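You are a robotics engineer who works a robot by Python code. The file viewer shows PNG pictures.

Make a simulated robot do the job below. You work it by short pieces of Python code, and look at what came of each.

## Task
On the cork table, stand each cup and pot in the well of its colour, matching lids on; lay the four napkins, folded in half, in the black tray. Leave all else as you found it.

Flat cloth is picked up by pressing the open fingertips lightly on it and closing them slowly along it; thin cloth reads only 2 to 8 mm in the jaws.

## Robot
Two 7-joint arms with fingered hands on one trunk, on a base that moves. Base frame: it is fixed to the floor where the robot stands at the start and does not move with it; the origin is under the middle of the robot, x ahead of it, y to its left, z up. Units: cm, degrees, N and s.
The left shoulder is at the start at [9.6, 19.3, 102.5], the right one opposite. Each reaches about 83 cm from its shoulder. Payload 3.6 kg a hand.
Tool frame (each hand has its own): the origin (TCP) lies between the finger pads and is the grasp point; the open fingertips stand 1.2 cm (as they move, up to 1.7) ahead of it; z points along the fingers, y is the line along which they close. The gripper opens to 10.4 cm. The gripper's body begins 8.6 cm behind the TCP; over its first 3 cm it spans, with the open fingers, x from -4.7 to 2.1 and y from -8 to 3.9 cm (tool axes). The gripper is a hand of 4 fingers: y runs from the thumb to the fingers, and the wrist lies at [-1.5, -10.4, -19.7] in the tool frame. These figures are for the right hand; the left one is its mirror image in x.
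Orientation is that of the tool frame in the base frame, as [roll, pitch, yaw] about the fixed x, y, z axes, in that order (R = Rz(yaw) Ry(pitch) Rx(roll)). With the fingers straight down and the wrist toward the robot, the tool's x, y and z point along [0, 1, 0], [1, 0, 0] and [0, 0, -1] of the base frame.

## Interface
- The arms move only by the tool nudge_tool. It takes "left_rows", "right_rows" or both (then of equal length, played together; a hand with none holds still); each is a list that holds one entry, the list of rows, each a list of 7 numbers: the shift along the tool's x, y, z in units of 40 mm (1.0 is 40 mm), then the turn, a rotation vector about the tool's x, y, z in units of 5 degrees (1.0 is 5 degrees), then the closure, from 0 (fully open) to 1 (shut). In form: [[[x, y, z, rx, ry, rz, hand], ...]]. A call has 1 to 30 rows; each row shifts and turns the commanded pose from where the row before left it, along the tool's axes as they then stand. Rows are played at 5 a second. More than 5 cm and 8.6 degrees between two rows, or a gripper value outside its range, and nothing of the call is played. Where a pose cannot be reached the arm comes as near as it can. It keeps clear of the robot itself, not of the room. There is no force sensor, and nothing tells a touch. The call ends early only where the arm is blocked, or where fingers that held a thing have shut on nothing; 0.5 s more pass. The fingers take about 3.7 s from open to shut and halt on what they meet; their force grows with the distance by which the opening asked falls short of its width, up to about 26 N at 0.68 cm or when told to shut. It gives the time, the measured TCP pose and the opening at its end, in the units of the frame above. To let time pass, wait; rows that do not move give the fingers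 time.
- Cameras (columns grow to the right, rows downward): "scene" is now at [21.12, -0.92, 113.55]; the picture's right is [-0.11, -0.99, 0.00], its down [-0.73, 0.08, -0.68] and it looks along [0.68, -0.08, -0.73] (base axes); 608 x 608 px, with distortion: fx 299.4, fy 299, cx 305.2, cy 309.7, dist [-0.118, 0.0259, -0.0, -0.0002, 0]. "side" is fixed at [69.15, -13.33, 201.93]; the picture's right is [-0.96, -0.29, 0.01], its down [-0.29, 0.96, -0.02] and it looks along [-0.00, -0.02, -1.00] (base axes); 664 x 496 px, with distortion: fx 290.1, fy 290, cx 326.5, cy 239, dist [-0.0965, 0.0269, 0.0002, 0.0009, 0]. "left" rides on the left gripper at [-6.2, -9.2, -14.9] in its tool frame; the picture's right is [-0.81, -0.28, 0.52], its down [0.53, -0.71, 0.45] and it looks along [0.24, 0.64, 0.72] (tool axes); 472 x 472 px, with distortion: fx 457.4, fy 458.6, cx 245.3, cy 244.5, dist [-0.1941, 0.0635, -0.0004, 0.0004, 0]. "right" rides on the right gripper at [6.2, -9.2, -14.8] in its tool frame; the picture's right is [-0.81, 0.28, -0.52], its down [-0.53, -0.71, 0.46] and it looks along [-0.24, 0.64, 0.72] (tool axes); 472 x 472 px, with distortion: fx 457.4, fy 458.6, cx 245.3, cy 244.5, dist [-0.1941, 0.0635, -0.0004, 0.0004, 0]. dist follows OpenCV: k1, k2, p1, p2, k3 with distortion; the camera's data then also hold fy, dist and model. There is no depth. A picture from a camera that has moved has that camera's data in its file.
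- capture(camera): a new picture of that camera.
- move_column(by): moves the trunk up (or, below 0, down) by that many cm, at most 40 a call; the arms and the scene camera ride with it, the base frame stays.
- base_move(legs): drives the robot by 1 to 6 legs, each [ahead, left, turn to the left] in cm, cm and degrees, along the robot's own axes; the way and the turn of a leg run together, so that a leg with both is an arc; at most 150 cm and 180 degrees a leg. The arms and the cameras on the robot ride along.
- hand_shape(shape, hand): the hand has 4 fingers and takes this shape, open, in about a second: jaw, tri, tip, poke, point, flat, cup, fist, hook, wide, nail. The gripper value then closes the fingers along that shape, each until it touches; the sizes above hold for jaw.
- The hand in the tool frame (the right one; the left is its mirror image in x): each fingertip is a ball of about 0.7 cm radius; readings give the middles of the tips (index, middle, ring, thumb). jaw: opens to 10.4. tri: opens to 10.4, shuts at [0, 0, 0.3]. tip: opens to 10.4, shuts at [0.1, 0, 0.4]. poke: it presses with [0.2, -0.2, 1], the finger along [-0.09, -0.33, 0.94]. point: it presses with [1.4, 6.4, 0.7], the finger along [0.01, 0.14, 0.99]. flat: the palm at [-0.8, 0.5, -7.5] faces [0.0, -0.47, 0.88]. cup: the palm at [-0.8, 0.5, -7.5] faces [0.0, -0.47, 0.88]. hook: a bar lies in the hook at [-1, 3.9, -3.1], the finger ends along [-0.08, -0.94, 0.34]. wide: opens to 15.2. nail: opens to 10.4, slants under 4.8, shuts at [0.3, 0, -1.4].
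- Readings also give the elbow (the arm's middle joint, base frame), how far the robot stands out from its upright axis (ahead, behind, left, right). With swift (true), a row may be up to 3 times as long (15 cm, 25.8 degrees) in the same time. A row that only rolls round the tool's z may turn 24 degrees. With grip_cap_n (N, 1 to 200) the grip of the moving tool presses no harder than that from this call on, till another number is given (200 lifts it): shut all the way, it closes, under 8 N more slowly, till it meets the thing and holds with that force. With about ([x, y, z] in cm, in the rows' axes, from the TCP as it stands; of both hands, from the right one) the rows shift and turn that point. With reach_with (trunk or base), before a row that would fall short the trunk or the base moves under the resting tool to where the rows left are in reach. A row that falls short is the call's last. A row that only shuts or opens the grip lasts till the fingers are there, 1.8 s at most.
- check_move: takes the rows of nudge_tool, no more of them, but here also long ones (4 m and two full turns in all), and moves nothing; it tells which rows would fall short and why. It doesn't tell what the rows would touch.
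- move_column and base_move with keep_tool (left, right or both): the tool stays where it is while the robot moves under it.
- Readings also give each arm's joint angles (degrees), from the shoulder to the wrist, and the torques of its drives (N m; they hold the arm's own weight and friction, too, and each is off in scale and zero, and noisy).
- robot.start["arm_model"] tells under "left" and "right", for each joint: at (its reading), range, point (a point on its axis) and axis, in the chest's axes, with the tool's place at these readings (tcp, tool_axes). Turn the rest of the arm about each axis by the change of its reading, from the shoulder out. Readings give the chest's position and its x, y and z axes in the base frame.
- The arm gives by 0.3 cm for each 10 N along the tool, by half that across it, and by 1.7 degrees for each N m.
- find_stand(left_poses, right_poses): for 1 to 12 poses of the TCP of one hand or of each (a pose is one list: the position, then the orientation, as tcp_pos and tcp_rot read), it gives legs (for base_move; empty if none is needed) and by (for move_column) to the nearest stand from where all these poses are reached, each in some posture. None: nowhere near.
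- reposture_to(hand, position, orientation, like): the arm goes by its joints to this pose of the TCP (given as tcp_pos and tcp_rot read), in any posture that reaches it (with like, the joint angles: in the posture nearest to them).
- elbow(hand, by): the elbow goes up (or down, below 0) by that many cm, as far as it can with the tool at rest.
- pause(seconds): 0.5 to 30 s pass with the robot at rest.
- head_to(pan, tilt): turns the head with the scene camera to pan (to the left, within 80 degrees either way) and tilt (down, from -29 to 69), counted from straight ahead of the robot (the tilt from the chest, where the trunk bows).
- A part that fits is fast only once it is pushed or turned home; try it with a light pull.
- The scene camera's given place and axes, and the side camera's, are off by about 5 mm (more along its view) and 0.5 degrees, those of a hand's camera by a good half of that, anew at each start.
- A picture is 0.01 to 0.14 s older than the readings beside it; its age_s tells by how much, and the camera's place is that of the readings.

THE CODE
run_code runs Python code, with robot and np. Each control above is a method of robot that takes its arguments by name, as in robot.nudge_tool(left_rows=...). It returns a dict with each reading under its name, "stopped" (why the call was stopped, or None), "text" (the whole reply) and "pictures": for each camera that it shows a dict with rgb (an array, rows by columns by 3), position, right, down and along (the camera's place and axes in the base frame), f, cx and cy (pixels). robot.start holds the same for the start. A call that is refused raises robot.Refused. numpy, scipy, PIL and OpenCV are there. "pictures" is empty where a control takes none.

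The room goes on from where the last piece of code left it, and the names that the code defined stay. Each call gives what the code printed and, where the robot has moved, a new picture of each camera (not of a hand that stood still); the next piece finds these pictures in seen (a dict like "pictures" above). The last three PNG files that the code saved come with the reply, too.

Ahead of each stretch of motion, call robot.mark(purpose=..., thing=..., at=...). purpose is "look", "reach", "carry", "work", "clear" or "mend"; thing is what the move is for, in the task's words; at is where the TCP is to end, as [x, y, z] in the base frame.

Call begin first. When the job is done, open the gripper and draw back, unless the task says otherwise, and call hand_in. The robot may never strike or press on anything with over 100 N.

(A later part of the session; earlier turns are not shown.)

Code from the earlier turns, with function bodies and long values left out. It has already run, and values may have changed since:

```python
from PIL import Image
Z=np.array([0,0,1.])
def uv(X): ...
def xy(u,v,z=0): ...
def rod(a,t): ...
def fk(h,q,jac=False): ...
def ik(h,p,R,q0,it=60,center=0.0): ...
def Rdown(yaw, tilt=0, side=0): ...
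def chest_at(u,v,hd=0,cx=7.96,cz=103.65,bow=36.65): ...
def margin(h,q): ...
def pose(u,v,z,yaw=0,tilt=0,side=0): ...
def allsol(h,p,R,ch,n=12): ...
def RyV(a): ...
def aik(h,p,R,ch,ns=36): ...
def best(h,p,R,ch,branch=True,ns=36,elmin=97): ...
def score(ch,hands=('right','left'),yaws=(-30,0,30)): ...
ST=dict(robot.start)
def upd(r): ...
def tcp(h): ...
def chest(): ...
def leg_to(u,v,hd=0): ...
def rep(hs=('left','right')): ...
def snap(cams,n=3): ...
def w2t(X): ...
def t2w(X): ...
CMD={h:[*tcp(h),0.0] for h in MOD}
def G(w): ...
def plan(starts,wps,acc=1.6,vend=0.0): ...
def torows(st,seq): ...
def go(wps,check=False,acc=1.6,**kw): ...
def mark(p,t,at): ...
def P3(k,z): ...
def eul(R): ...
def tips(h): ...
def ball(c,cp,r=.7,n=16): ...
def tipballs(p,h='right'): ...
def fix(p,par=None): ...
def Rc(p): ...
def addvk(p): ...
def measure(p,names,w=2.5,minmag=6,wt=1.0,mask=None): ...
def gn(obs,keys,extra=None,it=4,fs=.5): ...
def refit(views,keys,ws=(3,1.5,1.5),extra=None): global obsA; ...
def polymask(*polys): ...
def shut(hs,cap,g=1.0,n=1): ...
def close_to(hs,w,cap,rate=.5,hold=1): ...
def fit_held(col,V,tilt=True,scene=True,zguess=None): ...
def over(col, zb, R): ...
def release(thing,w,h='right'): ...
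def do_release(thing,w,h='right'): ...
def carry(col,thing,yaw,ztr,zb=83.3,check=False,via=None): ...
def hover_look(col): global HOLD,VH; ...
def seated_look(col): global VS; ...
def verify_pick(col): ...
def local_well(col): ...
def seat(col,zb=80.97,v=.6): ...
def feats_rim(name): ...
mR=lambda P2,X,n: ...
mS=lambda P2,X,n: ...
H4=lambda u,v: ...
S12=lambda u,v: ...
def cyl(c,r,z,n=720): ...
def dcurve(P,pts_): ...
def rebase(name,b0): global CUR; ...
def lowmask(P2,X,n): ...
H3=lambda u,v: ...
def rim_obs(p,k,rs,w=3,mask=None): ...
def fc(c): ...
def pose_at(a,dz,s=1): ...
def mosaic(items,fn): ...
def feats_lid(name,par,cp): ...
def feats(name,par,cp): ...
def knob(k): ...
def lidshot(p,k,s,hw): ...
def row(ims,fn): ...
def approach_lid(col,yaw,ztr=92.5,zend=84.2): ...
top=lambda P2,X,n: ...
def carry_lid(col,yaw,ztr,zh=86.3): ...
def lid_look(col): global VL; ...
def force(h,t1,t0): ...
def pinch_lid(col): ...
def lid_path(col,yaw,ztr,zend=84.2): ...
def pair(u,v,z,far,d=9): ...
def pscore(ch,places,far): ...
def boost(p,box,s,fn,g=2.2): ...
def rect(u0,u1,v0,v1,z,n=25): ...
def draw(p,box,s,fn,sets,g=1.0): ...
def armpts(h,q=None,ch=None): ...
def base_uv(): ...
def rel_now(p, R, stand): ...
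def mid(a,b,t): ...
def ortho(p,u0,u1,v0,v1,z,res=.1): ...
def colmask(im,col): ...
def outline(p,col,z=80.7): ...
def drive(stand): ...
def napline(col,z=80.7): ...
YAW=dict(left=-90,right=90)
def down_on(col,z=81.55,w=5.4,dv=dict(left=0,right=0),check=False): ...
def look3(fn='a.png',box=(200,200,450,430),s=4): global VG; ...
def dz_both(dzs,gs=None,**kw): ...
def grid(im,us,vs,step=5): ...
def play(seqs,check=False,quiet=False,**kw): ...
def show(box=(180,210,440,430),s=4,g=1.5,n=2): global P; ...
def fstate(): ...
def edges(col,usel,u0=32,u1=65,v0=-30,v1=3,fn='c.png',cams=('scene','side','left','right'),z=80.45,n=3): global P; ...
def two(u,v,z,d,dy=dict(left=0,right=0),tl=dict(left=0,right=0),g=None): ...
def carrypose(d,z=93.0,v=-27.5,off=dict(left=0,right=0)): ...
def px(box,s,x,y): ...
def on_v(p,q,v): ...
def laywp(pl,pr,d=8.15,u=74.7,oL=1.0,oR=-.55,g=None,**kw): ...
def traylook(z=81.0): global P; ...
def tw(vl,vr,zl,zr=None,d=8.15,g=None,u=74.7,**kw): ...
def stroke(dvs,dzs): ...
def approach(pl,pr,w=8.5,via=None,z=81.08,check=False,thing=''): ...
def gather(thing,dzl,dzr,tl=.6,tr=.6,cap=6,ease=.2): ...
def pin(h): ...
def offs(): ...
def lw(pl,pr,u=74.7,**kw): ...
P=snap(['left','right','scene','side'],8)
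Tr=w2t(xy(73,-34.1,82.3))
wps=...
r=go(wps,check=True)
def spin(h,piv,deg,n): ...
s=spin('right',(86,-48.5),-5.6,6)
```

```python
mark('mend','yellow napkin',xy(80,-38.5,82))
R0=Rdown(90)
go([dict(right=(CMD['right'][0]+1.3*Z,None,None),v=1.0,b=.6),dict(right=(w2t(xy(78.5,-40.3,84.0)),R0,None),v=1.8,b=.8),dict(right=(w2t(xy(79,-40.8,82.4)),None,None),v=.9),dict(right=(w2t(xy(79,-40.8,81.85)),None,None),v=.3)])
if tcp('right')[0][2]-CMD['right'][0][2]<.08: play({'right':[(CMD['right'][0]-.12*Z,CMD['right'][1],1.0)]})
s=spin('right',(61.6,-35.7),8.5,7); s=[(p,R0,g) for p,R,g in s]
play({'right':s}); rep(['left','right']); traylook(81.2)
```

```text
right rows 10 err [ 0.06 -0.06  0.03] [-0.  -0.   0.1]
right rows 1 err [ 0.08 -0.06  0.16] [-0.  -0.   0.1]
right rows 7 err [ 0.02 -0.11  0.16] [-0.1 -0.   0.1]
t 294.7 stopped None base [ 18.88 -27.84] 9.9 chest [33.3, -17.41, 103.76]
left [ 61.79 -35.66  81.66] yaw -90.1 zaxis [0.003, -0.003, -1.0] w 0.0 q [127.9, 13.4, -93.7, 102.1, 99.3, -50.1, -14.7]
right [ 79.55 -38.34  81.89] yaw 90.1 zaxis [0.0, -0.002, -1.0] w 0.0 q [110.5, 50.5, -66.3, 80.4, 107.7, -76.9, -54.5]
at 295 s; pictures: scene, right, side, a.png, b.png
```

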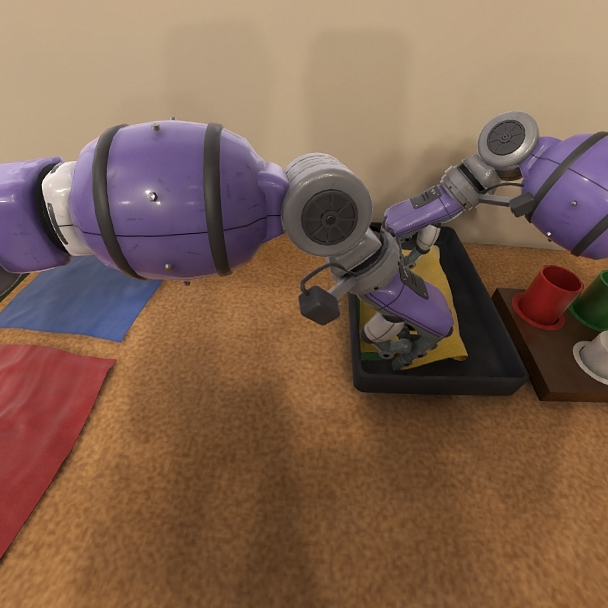

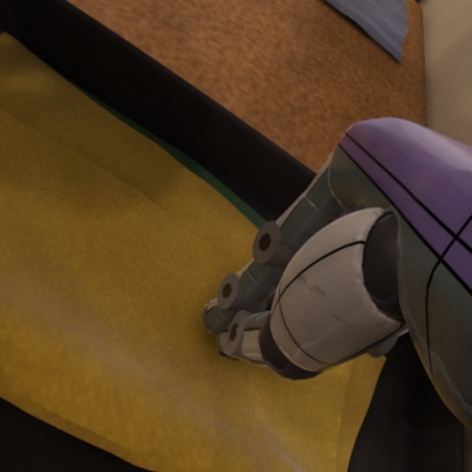

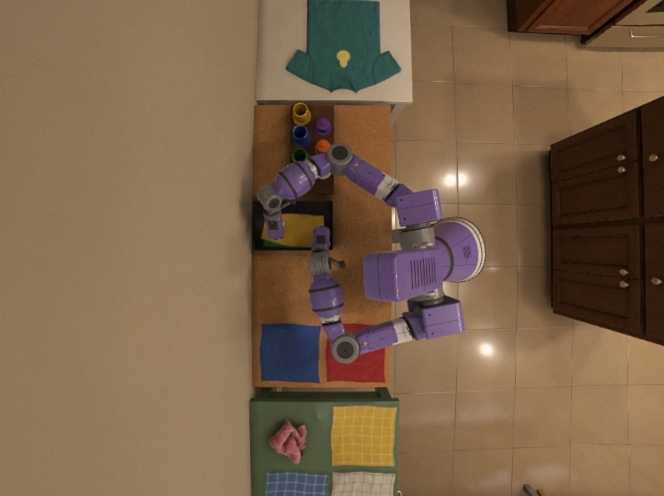

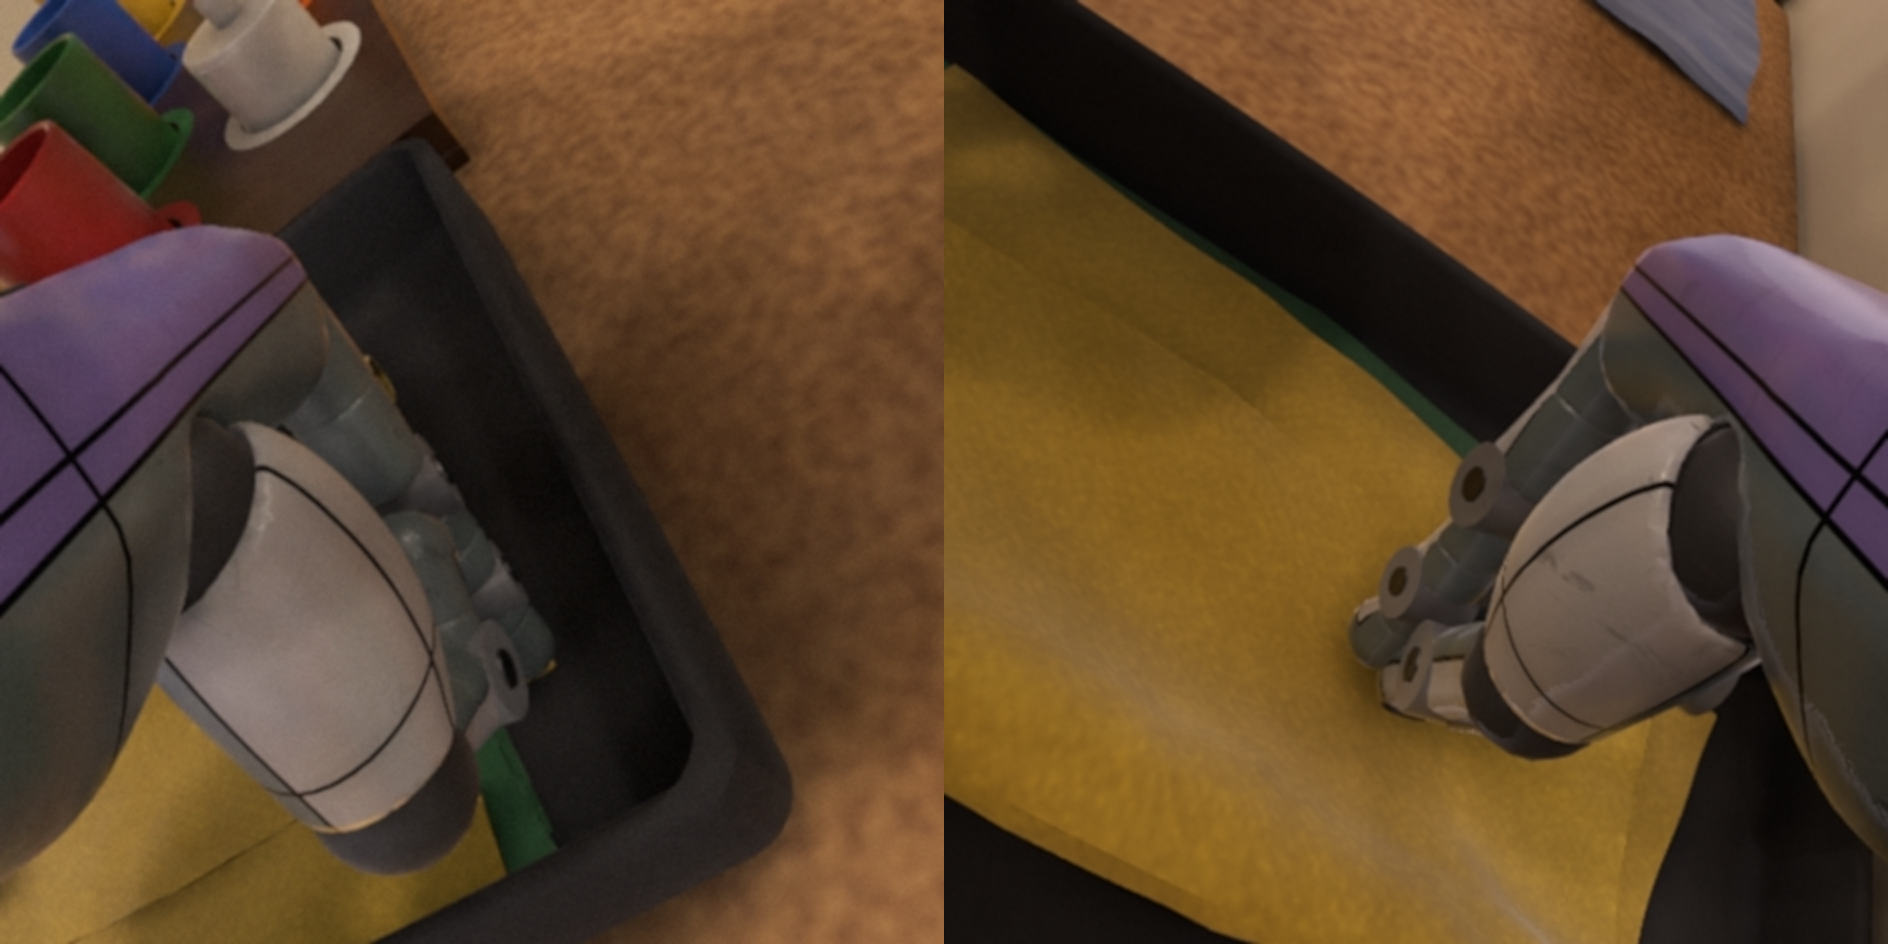

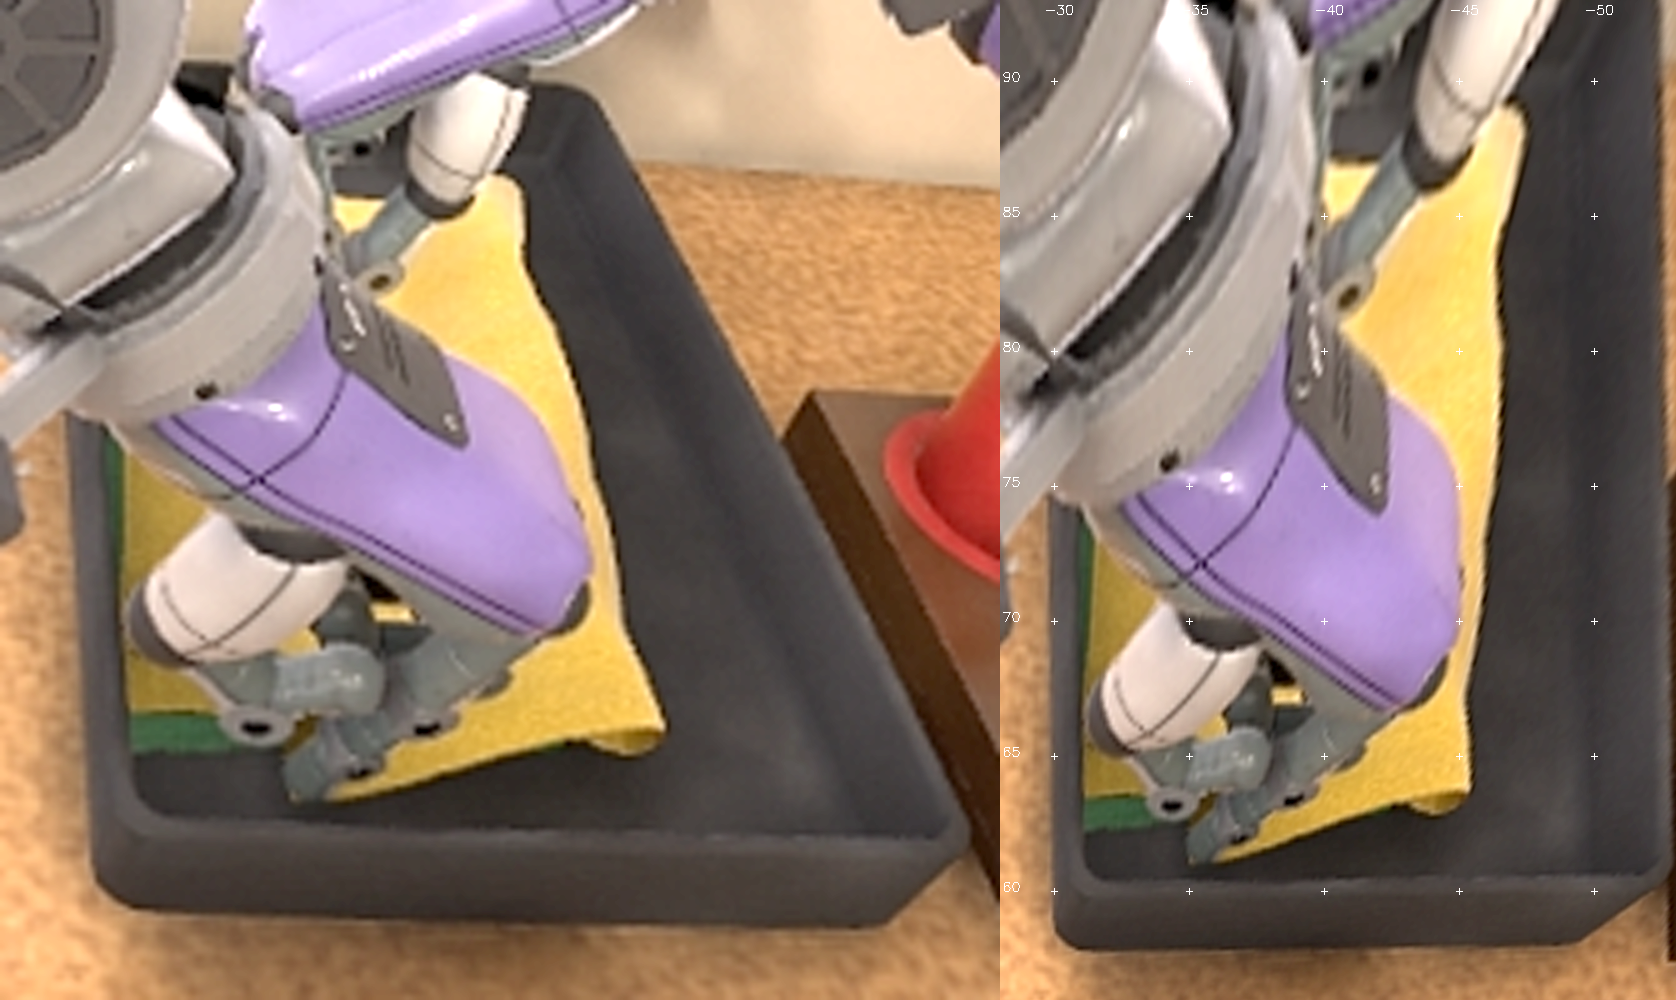

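```python
mark('mend','yellow napkin',xy(74,-44,86.6))
go([dict(left=(CMD['left'][0]+1.5*Z,None,None),right=(CMD['right'][0]+1.5*Z,None,None),v=1.0,b=.7),
    dict(left=(w2t(xy(65,-41,87.0)),Rdown(-90),None),right=(w2t(xy(80.6,-42.5,86.4)),Rdown(90),G(2)),v=1.8,b=1),
    dict(left=(w2t(xy(66.5,-43.3,87.0)),None,None),right=(w2t(xy(81,-44.3,86.4)),None,G(3.2)),v=1.2)])
r=upd(robot.hand_shape(shape='tri',hand='left')); CMD['left'][2]=0.0
rep(['left','right']); traylook(81.2)
```

```text
left rows 9 err [ 0.04 -0.03 -0.02] [ 0.   0.  -0.1]
right rows 9 err [ 0.06 -0.05 -0.11] [-0.1  0.2  0.1]
t 297.9 stopped None base [ 18.88 -27.84] 9.9 chest [33.34, -17.41, 103.77]
left [ 66.48 -43.35  86.97] yaw -90.1 zaxis [0.0, 0.0, -1.0] w 9.66 q [130.9, -3.2, -87.6, 78.3, 106.6, -58.0, -21.6]
right [ 81.02 -44.4   86.3 ] yaw 90.1 zaxis [-0.002, -0.0, -1.0] w 3.23 q [114.5, 52.7, -62.7, 72.0, 110.2, -87.0, -60.9]
at 298 s; pictures: scene, right, left, side, a.png, b.png
```

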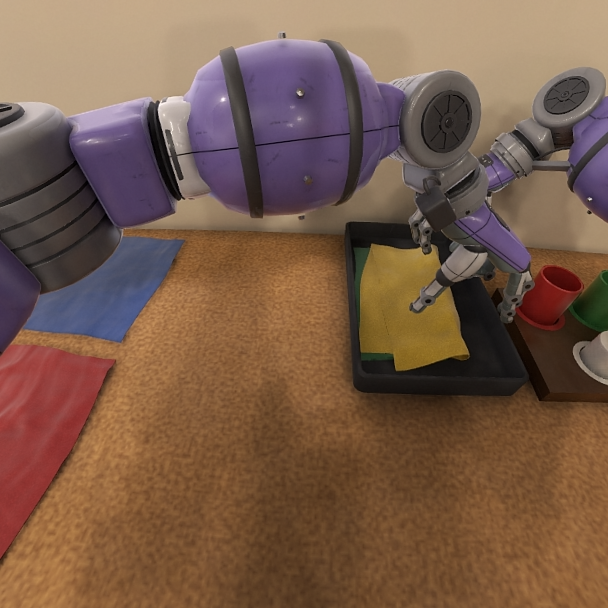

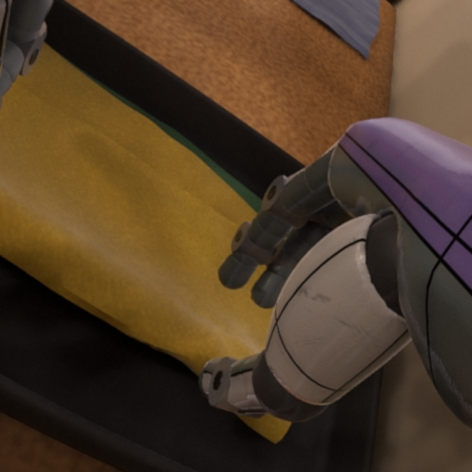

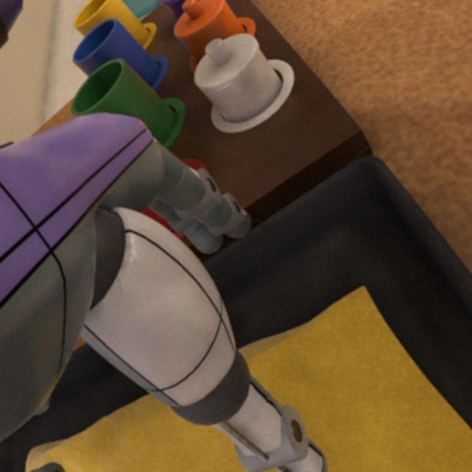

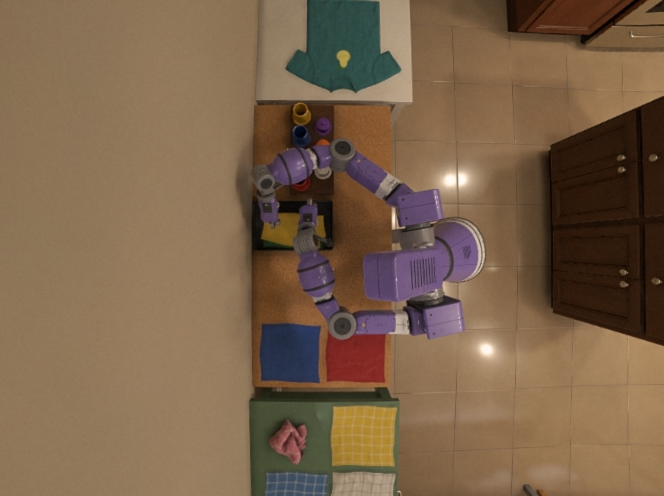

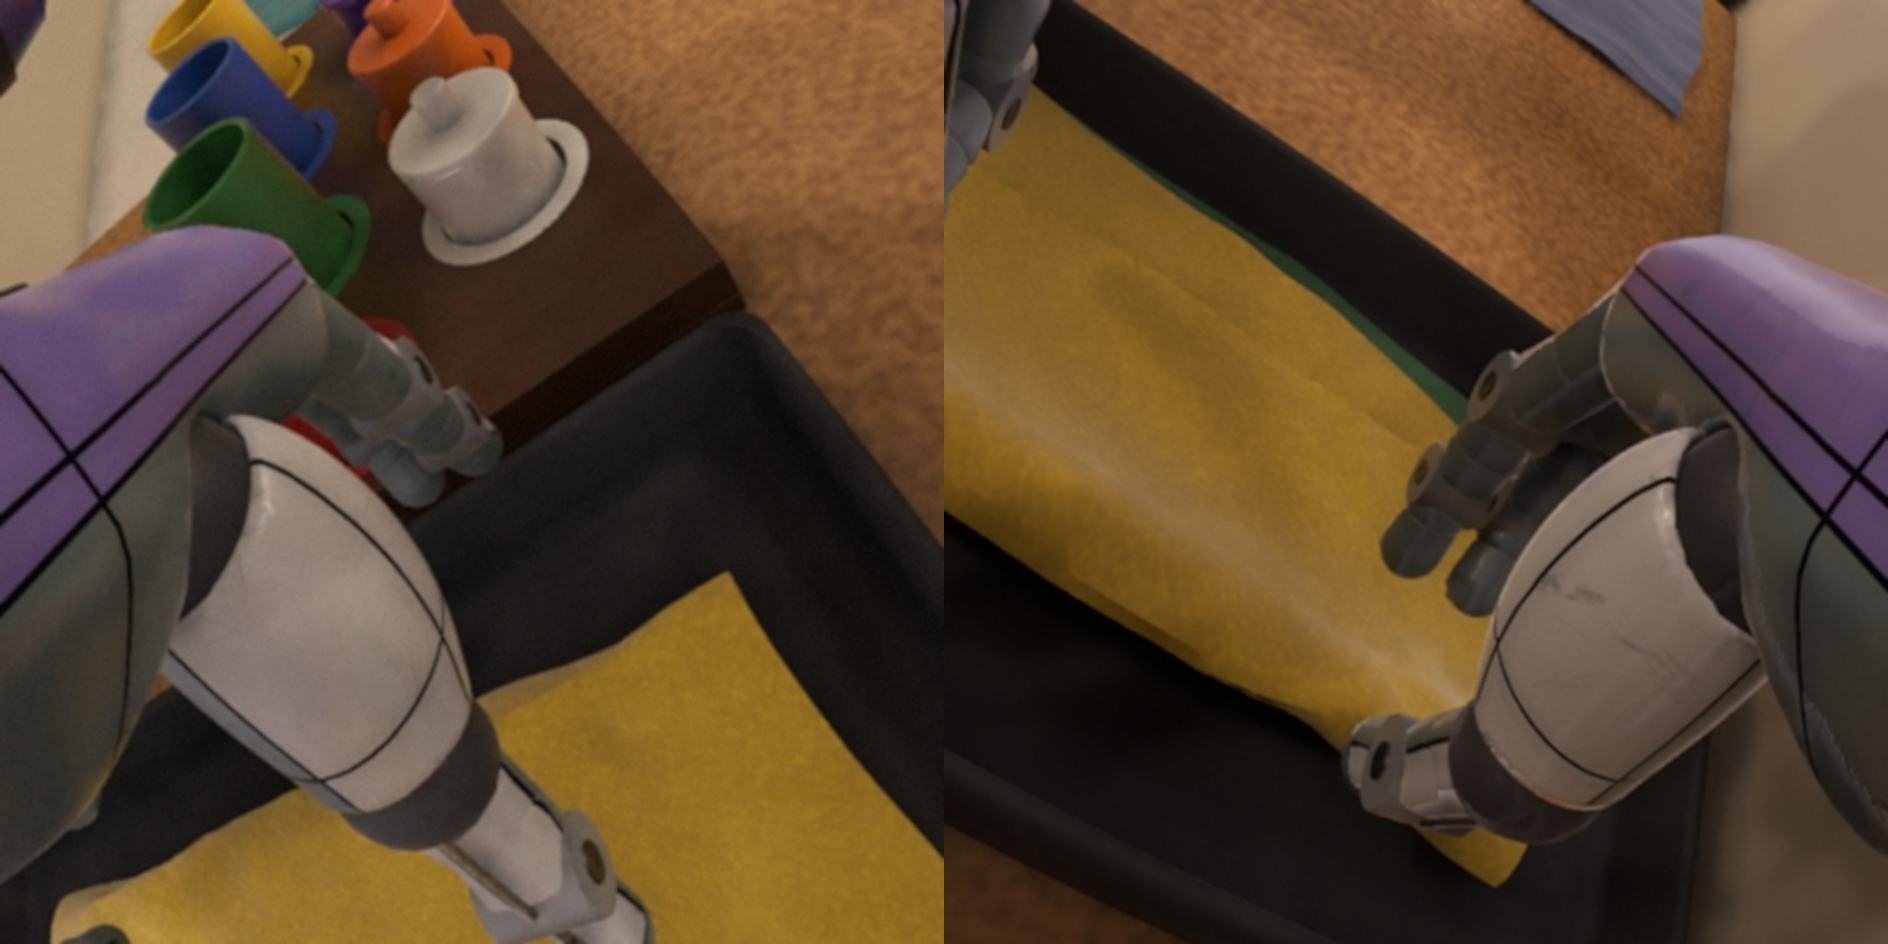

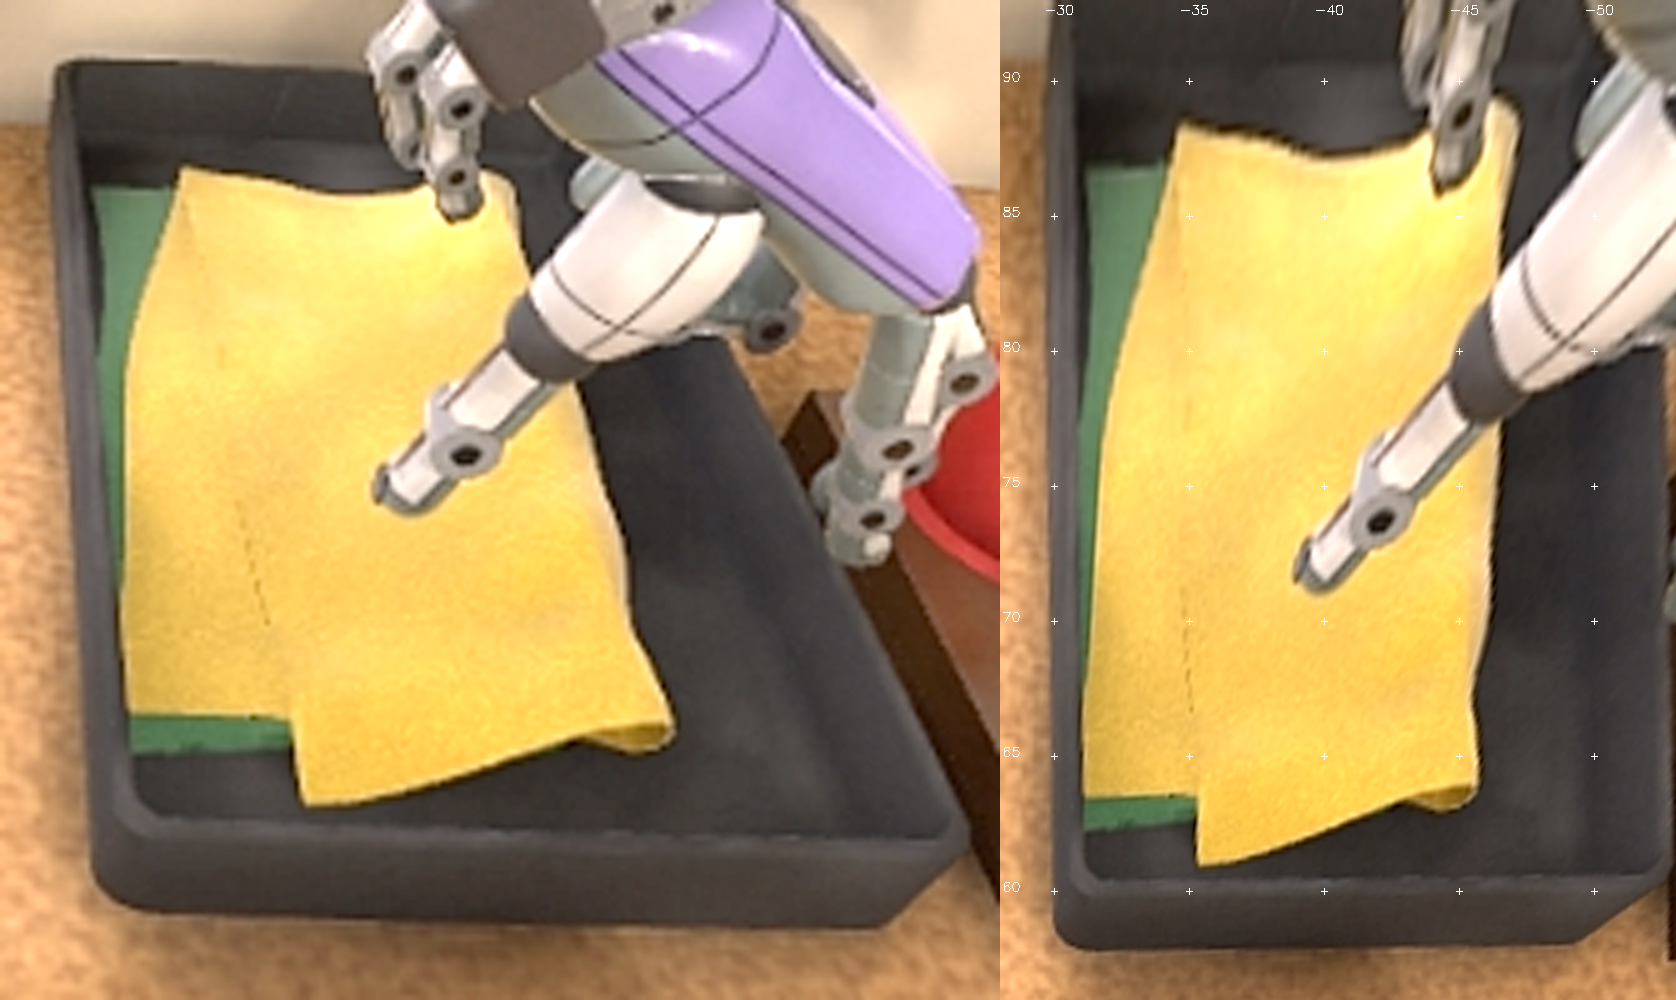

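```python
rep(['left','right'])
```

```text
t 297.9 stopped None base [ 18.88 -27.84] 9.9 chest [33.34, -17.41, 103.77]
left [ 66.48 -43.35  86.97] yaw -90.1 zaxis [0.0, 0.0, -1.0] w 9.66 q [130.9, -3.2, -87.6, 78.3, 106.6, -58.0, -21.6]
right [ 81.02 -44.4   86.3 ] yaw 90.1 zaxis [-0.002, -0.0, -1.0] w 3.23 q [114.5, 52.7, -62.7, 72.0, 110.2, -87.0, -60.9]
at 298 s; pictures: none, as the robot has not moved
```

```python
traylook(81.5)
P2=snap(['side'],4)
im,us,vs=ortho(P2['side'],30,95,-95,32,80.4,.1); Image.fromarray(grid((255*np.clip(im/255*1.3,0,1)**.9).astype(np.uint8),us,vs)).save('c.png')
```

```text
at 298 s; pictures: a.png, b.png, c.png
```

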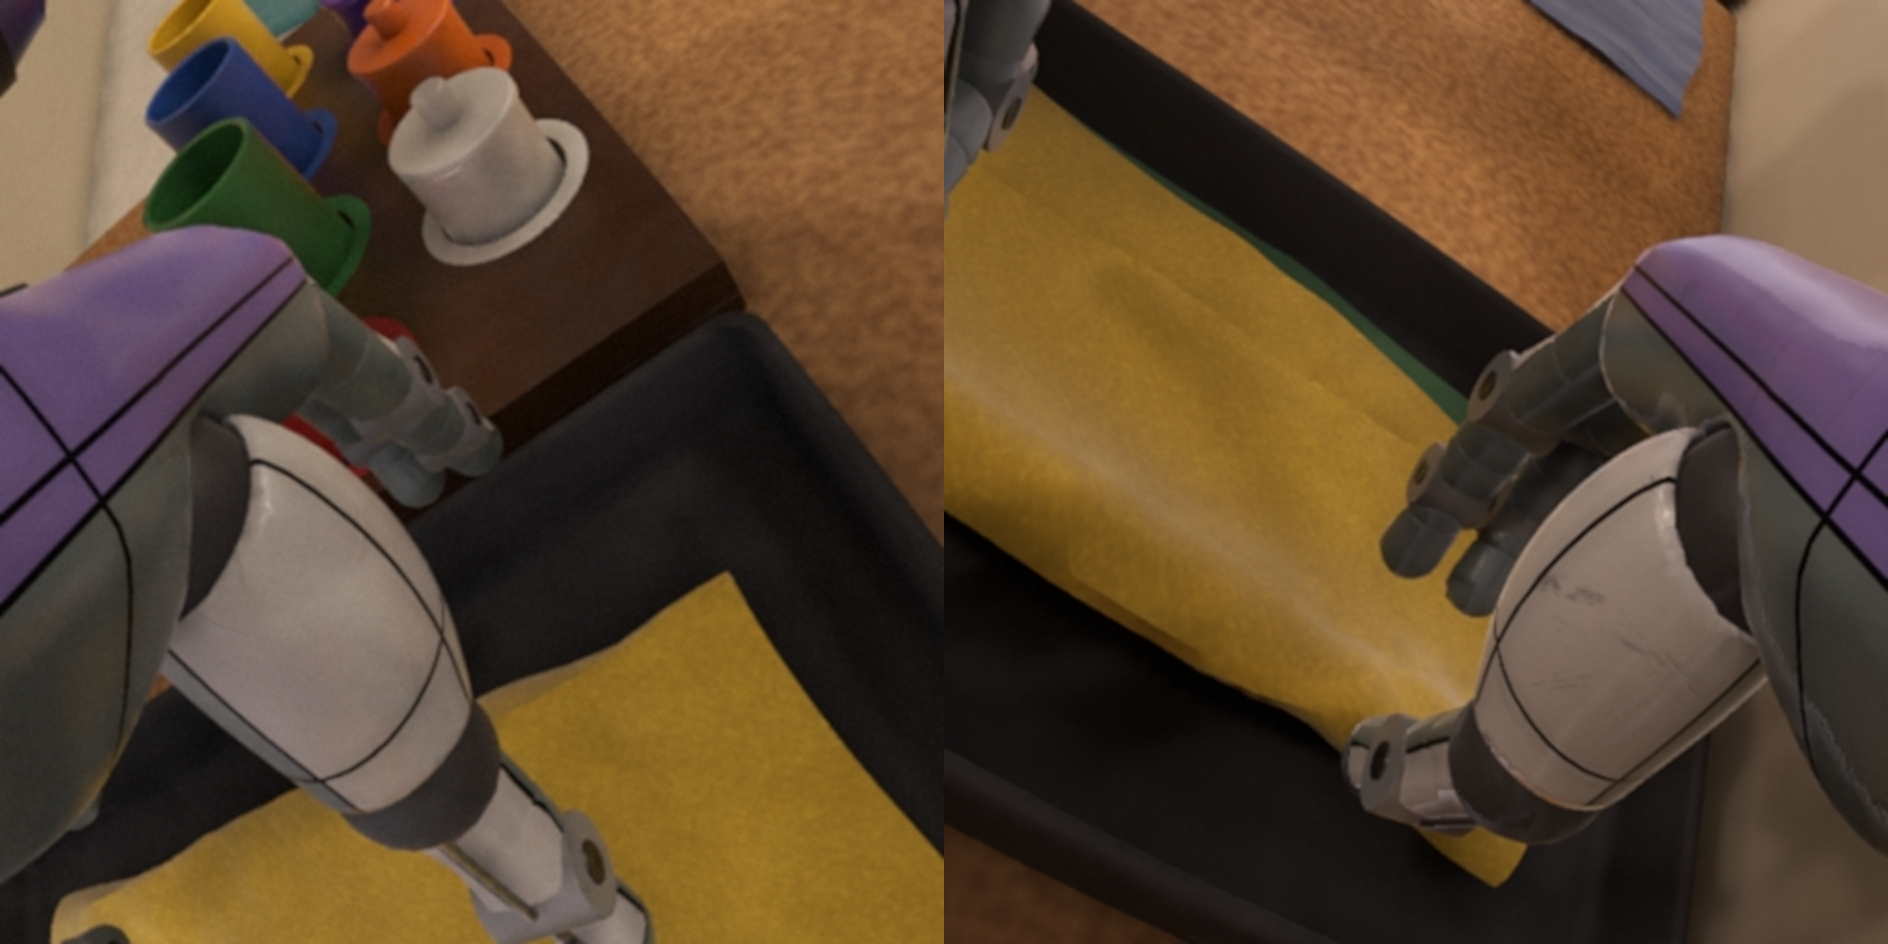

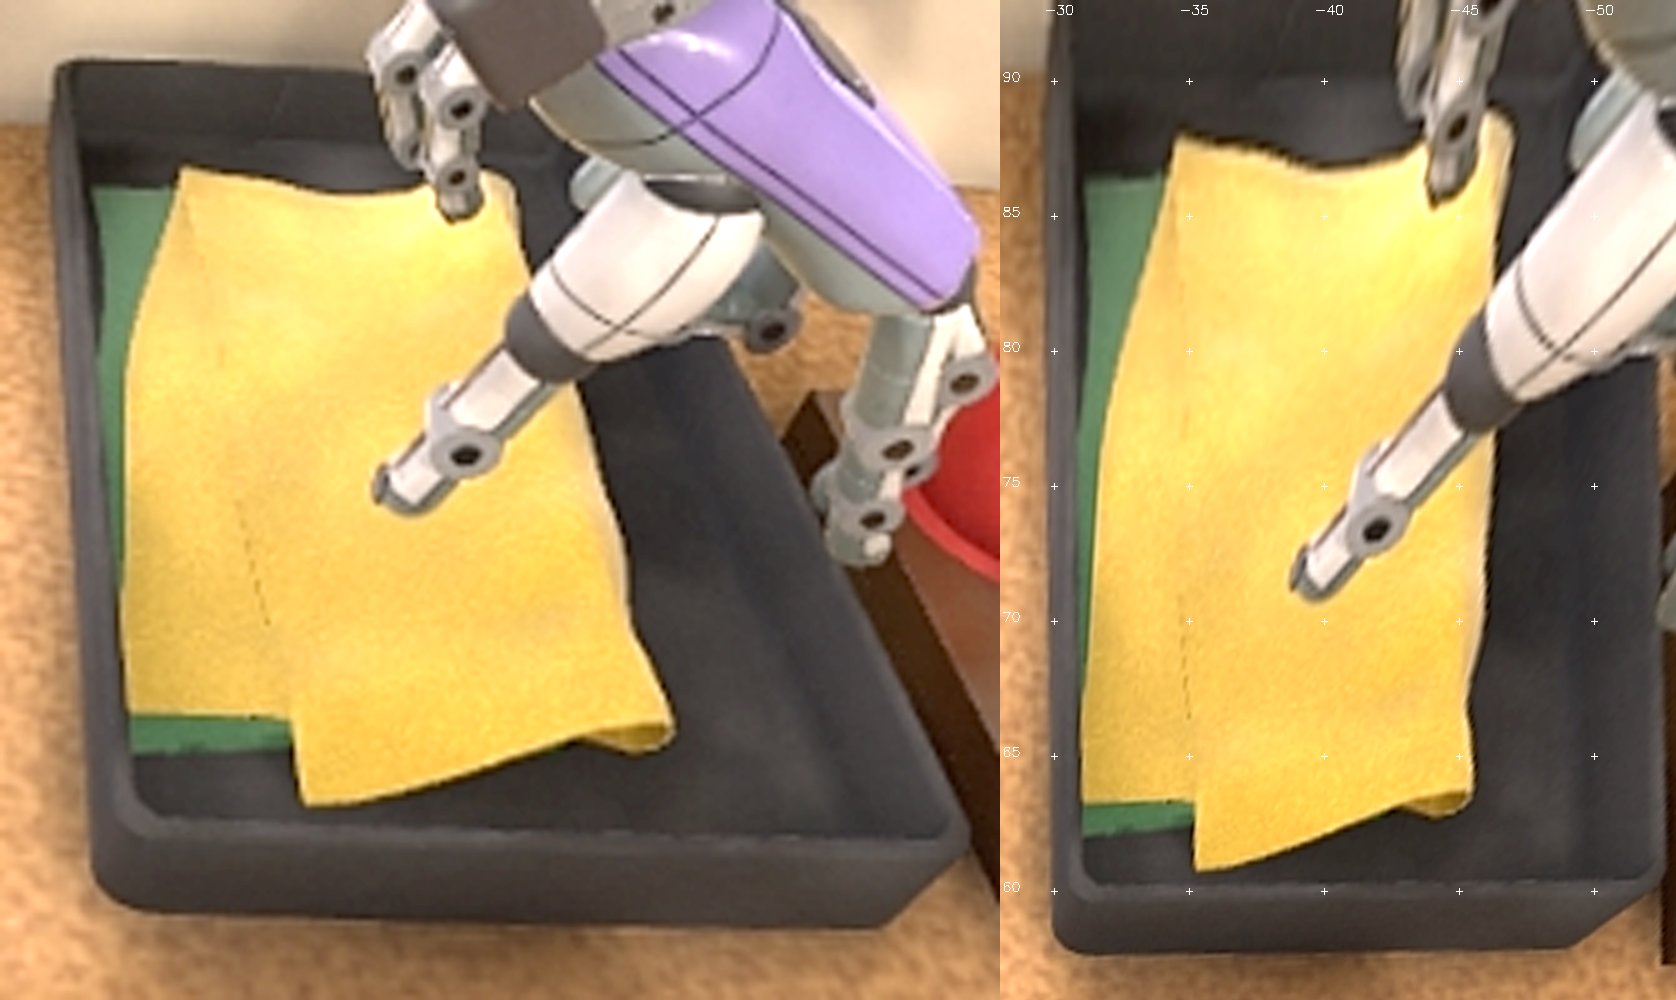

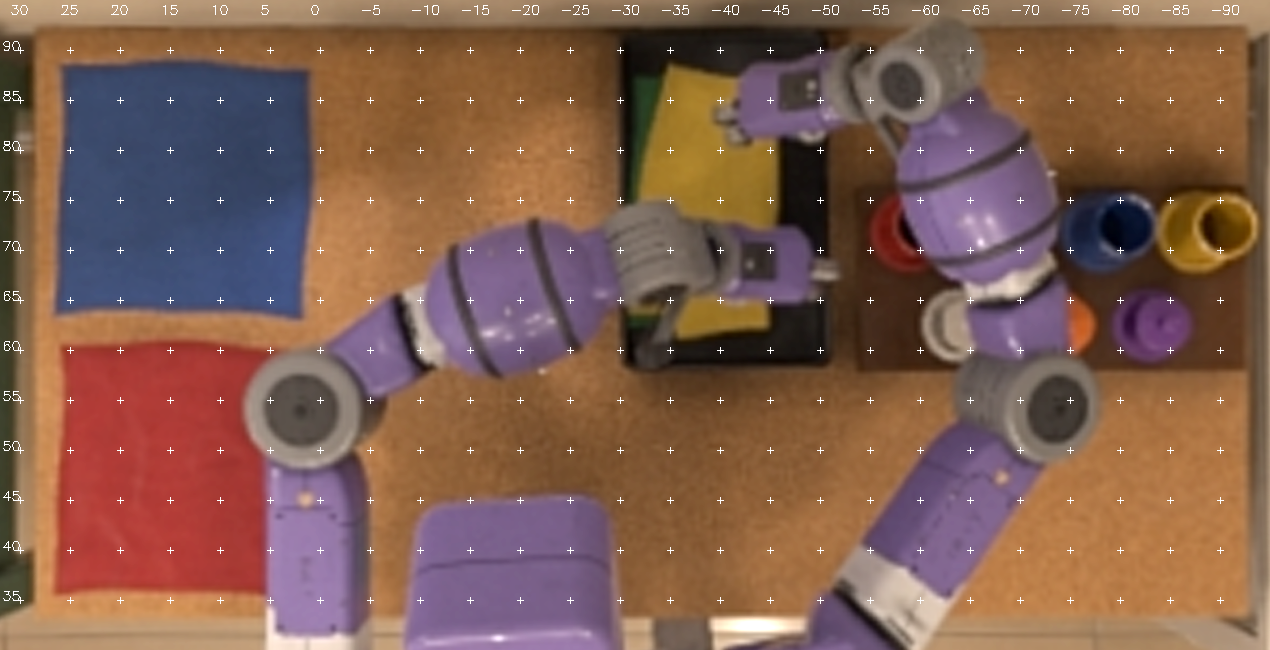

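```python
for h in YAW: print(h,ST[h+'_fingertips'],[uv(t).round(2) for t in tips(h)])
print(uv(t2w(P['scene']['position'])) if 'position' in P['scene'] else P['scene'].keys())
```

```text
left [[-0.69, 5.4, 0.38], [0.94, 5.49, 0.54], [2.42, -0.74, -5.42], [0.07, -5.6, 0.15]] [array([ 65.82, -48.69,  86.59]), array([ 67.45, -48.78,  86.43]), array([ 68.94, -42.55,  92.39]), array([ 66.59, -37.69,  86.82])]
right [[0.97, 2.29, 0.36], [-0.99, 2.26, 0.35], [-2.52, -0.71, -5.47], [0.01, -2.37, 0.37]] [array([ 80.08, -42.04,  85.94]), array([ 82.05, -42.07,  85.95]), array([ 83.59, -45.03,  91.77]), array([ 81.06, -46.7 ,  85.93])]
[ 39.9  -25.06 113.69]
at 298 s; pictures: none, as the robot has not moved
```

```python
t0={h:ST[h+'_joint torques'] for h in YAW}
Tl=w2t(xy(66.5,-45.0,82.4)); Tr=w2t(xy(81.5,-45.1,82.4)); Rl,Rr=Rdown(-90,-3),Rdown(90,3)
wps=[dict(left=(Tl+[0,0,2.6],Rl,G(3.2)),right=(Tr+[0,0,2.4],Rr,G(3.2)),v=.28,b=.3),dict(left=(Tl,None,None),right=(Tr,None,None),v=.5)]
go(wps,check=True)
mark('mend','yellow napkin',(Tl+Tr)/2)
go(wps); fstate()
for h in YAW: print(h,[uv(t).round(2) for t in tips(h)])
traylook(81.5)
```

```text
15 rows; every row is in reach
left fingertips at the last pose, as now bent (base frame): [[77.6, -29.0, 81.7], [79.3, -28.8, 81.7], [79.0, -22.4, 87.9], [75.1, -18.0, 82.5]]
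right fingertips at the last pose, as now bent (base frame): [[89.6, -17.3, 82.0], [91.3, -16.8, 82.0], [93.8, -19.5, 87.8], [91.8, -21.5, 81.9]]
left rows 15 err [0.05 0.05 0.18] [-0.3  0.  -0.2]
right rows 15 err [ 0.01  0.01 -0.03] [0.1 0.3 0.1]
t 301.4 stopped None base [ 18.88 -27.84] 9.9 chest [33.3, -17.38, 103.78]
left [ 66.52 -45.    82.58] yaw -90.2 zaxis [-0.002, 0.047, -0.999] w 3.07 q [128.3, -8.1, -91.8, 73.6, 104.7, -56.3, -22.3]
right [ 81.47 -45.16  82.37] yaw 90.1 zaxis [-0.004, 0.056, -0.998] w 3.23 q [110.1, 53.5, -63.8, 69.1, 113.4, -82.7, -67.5]
left [-1.4  4.2  5.8] [[-0.86, 2.19, 0.45], [1.0, 2.06, 0.47], [2.42, -0.74, -5.42], [-0.02, -2.41, 0.23]] [82.03 82.01 88.02 82.46]
right [ 1.   2.4 -0.3] [[0.97, 2.29, 0.36], [-0.89, 2.26, 0.28], [-2.52, -0.71, -5.47], [0.01, -2.37, 0.37]] [82.14 82.21 87.78 81.87]
left [array([ 65.69, -47.11,  82.03]), array([ 67.55, -46.98,  82.01]), array([ 68.99, -44.47,  88.02]), array([ 66.54, -42.53,  82.46])]
right [array([ 80.53, -42.79,  82.14]), array([ 82.39, -42.82,  82.21]), array([ 84.05, -46.1 ,  87.78]), array([ 81.5 , -47.44,  81.87])]
at 301 s; pictures: scene, right, left, side, a.png, b.png
```

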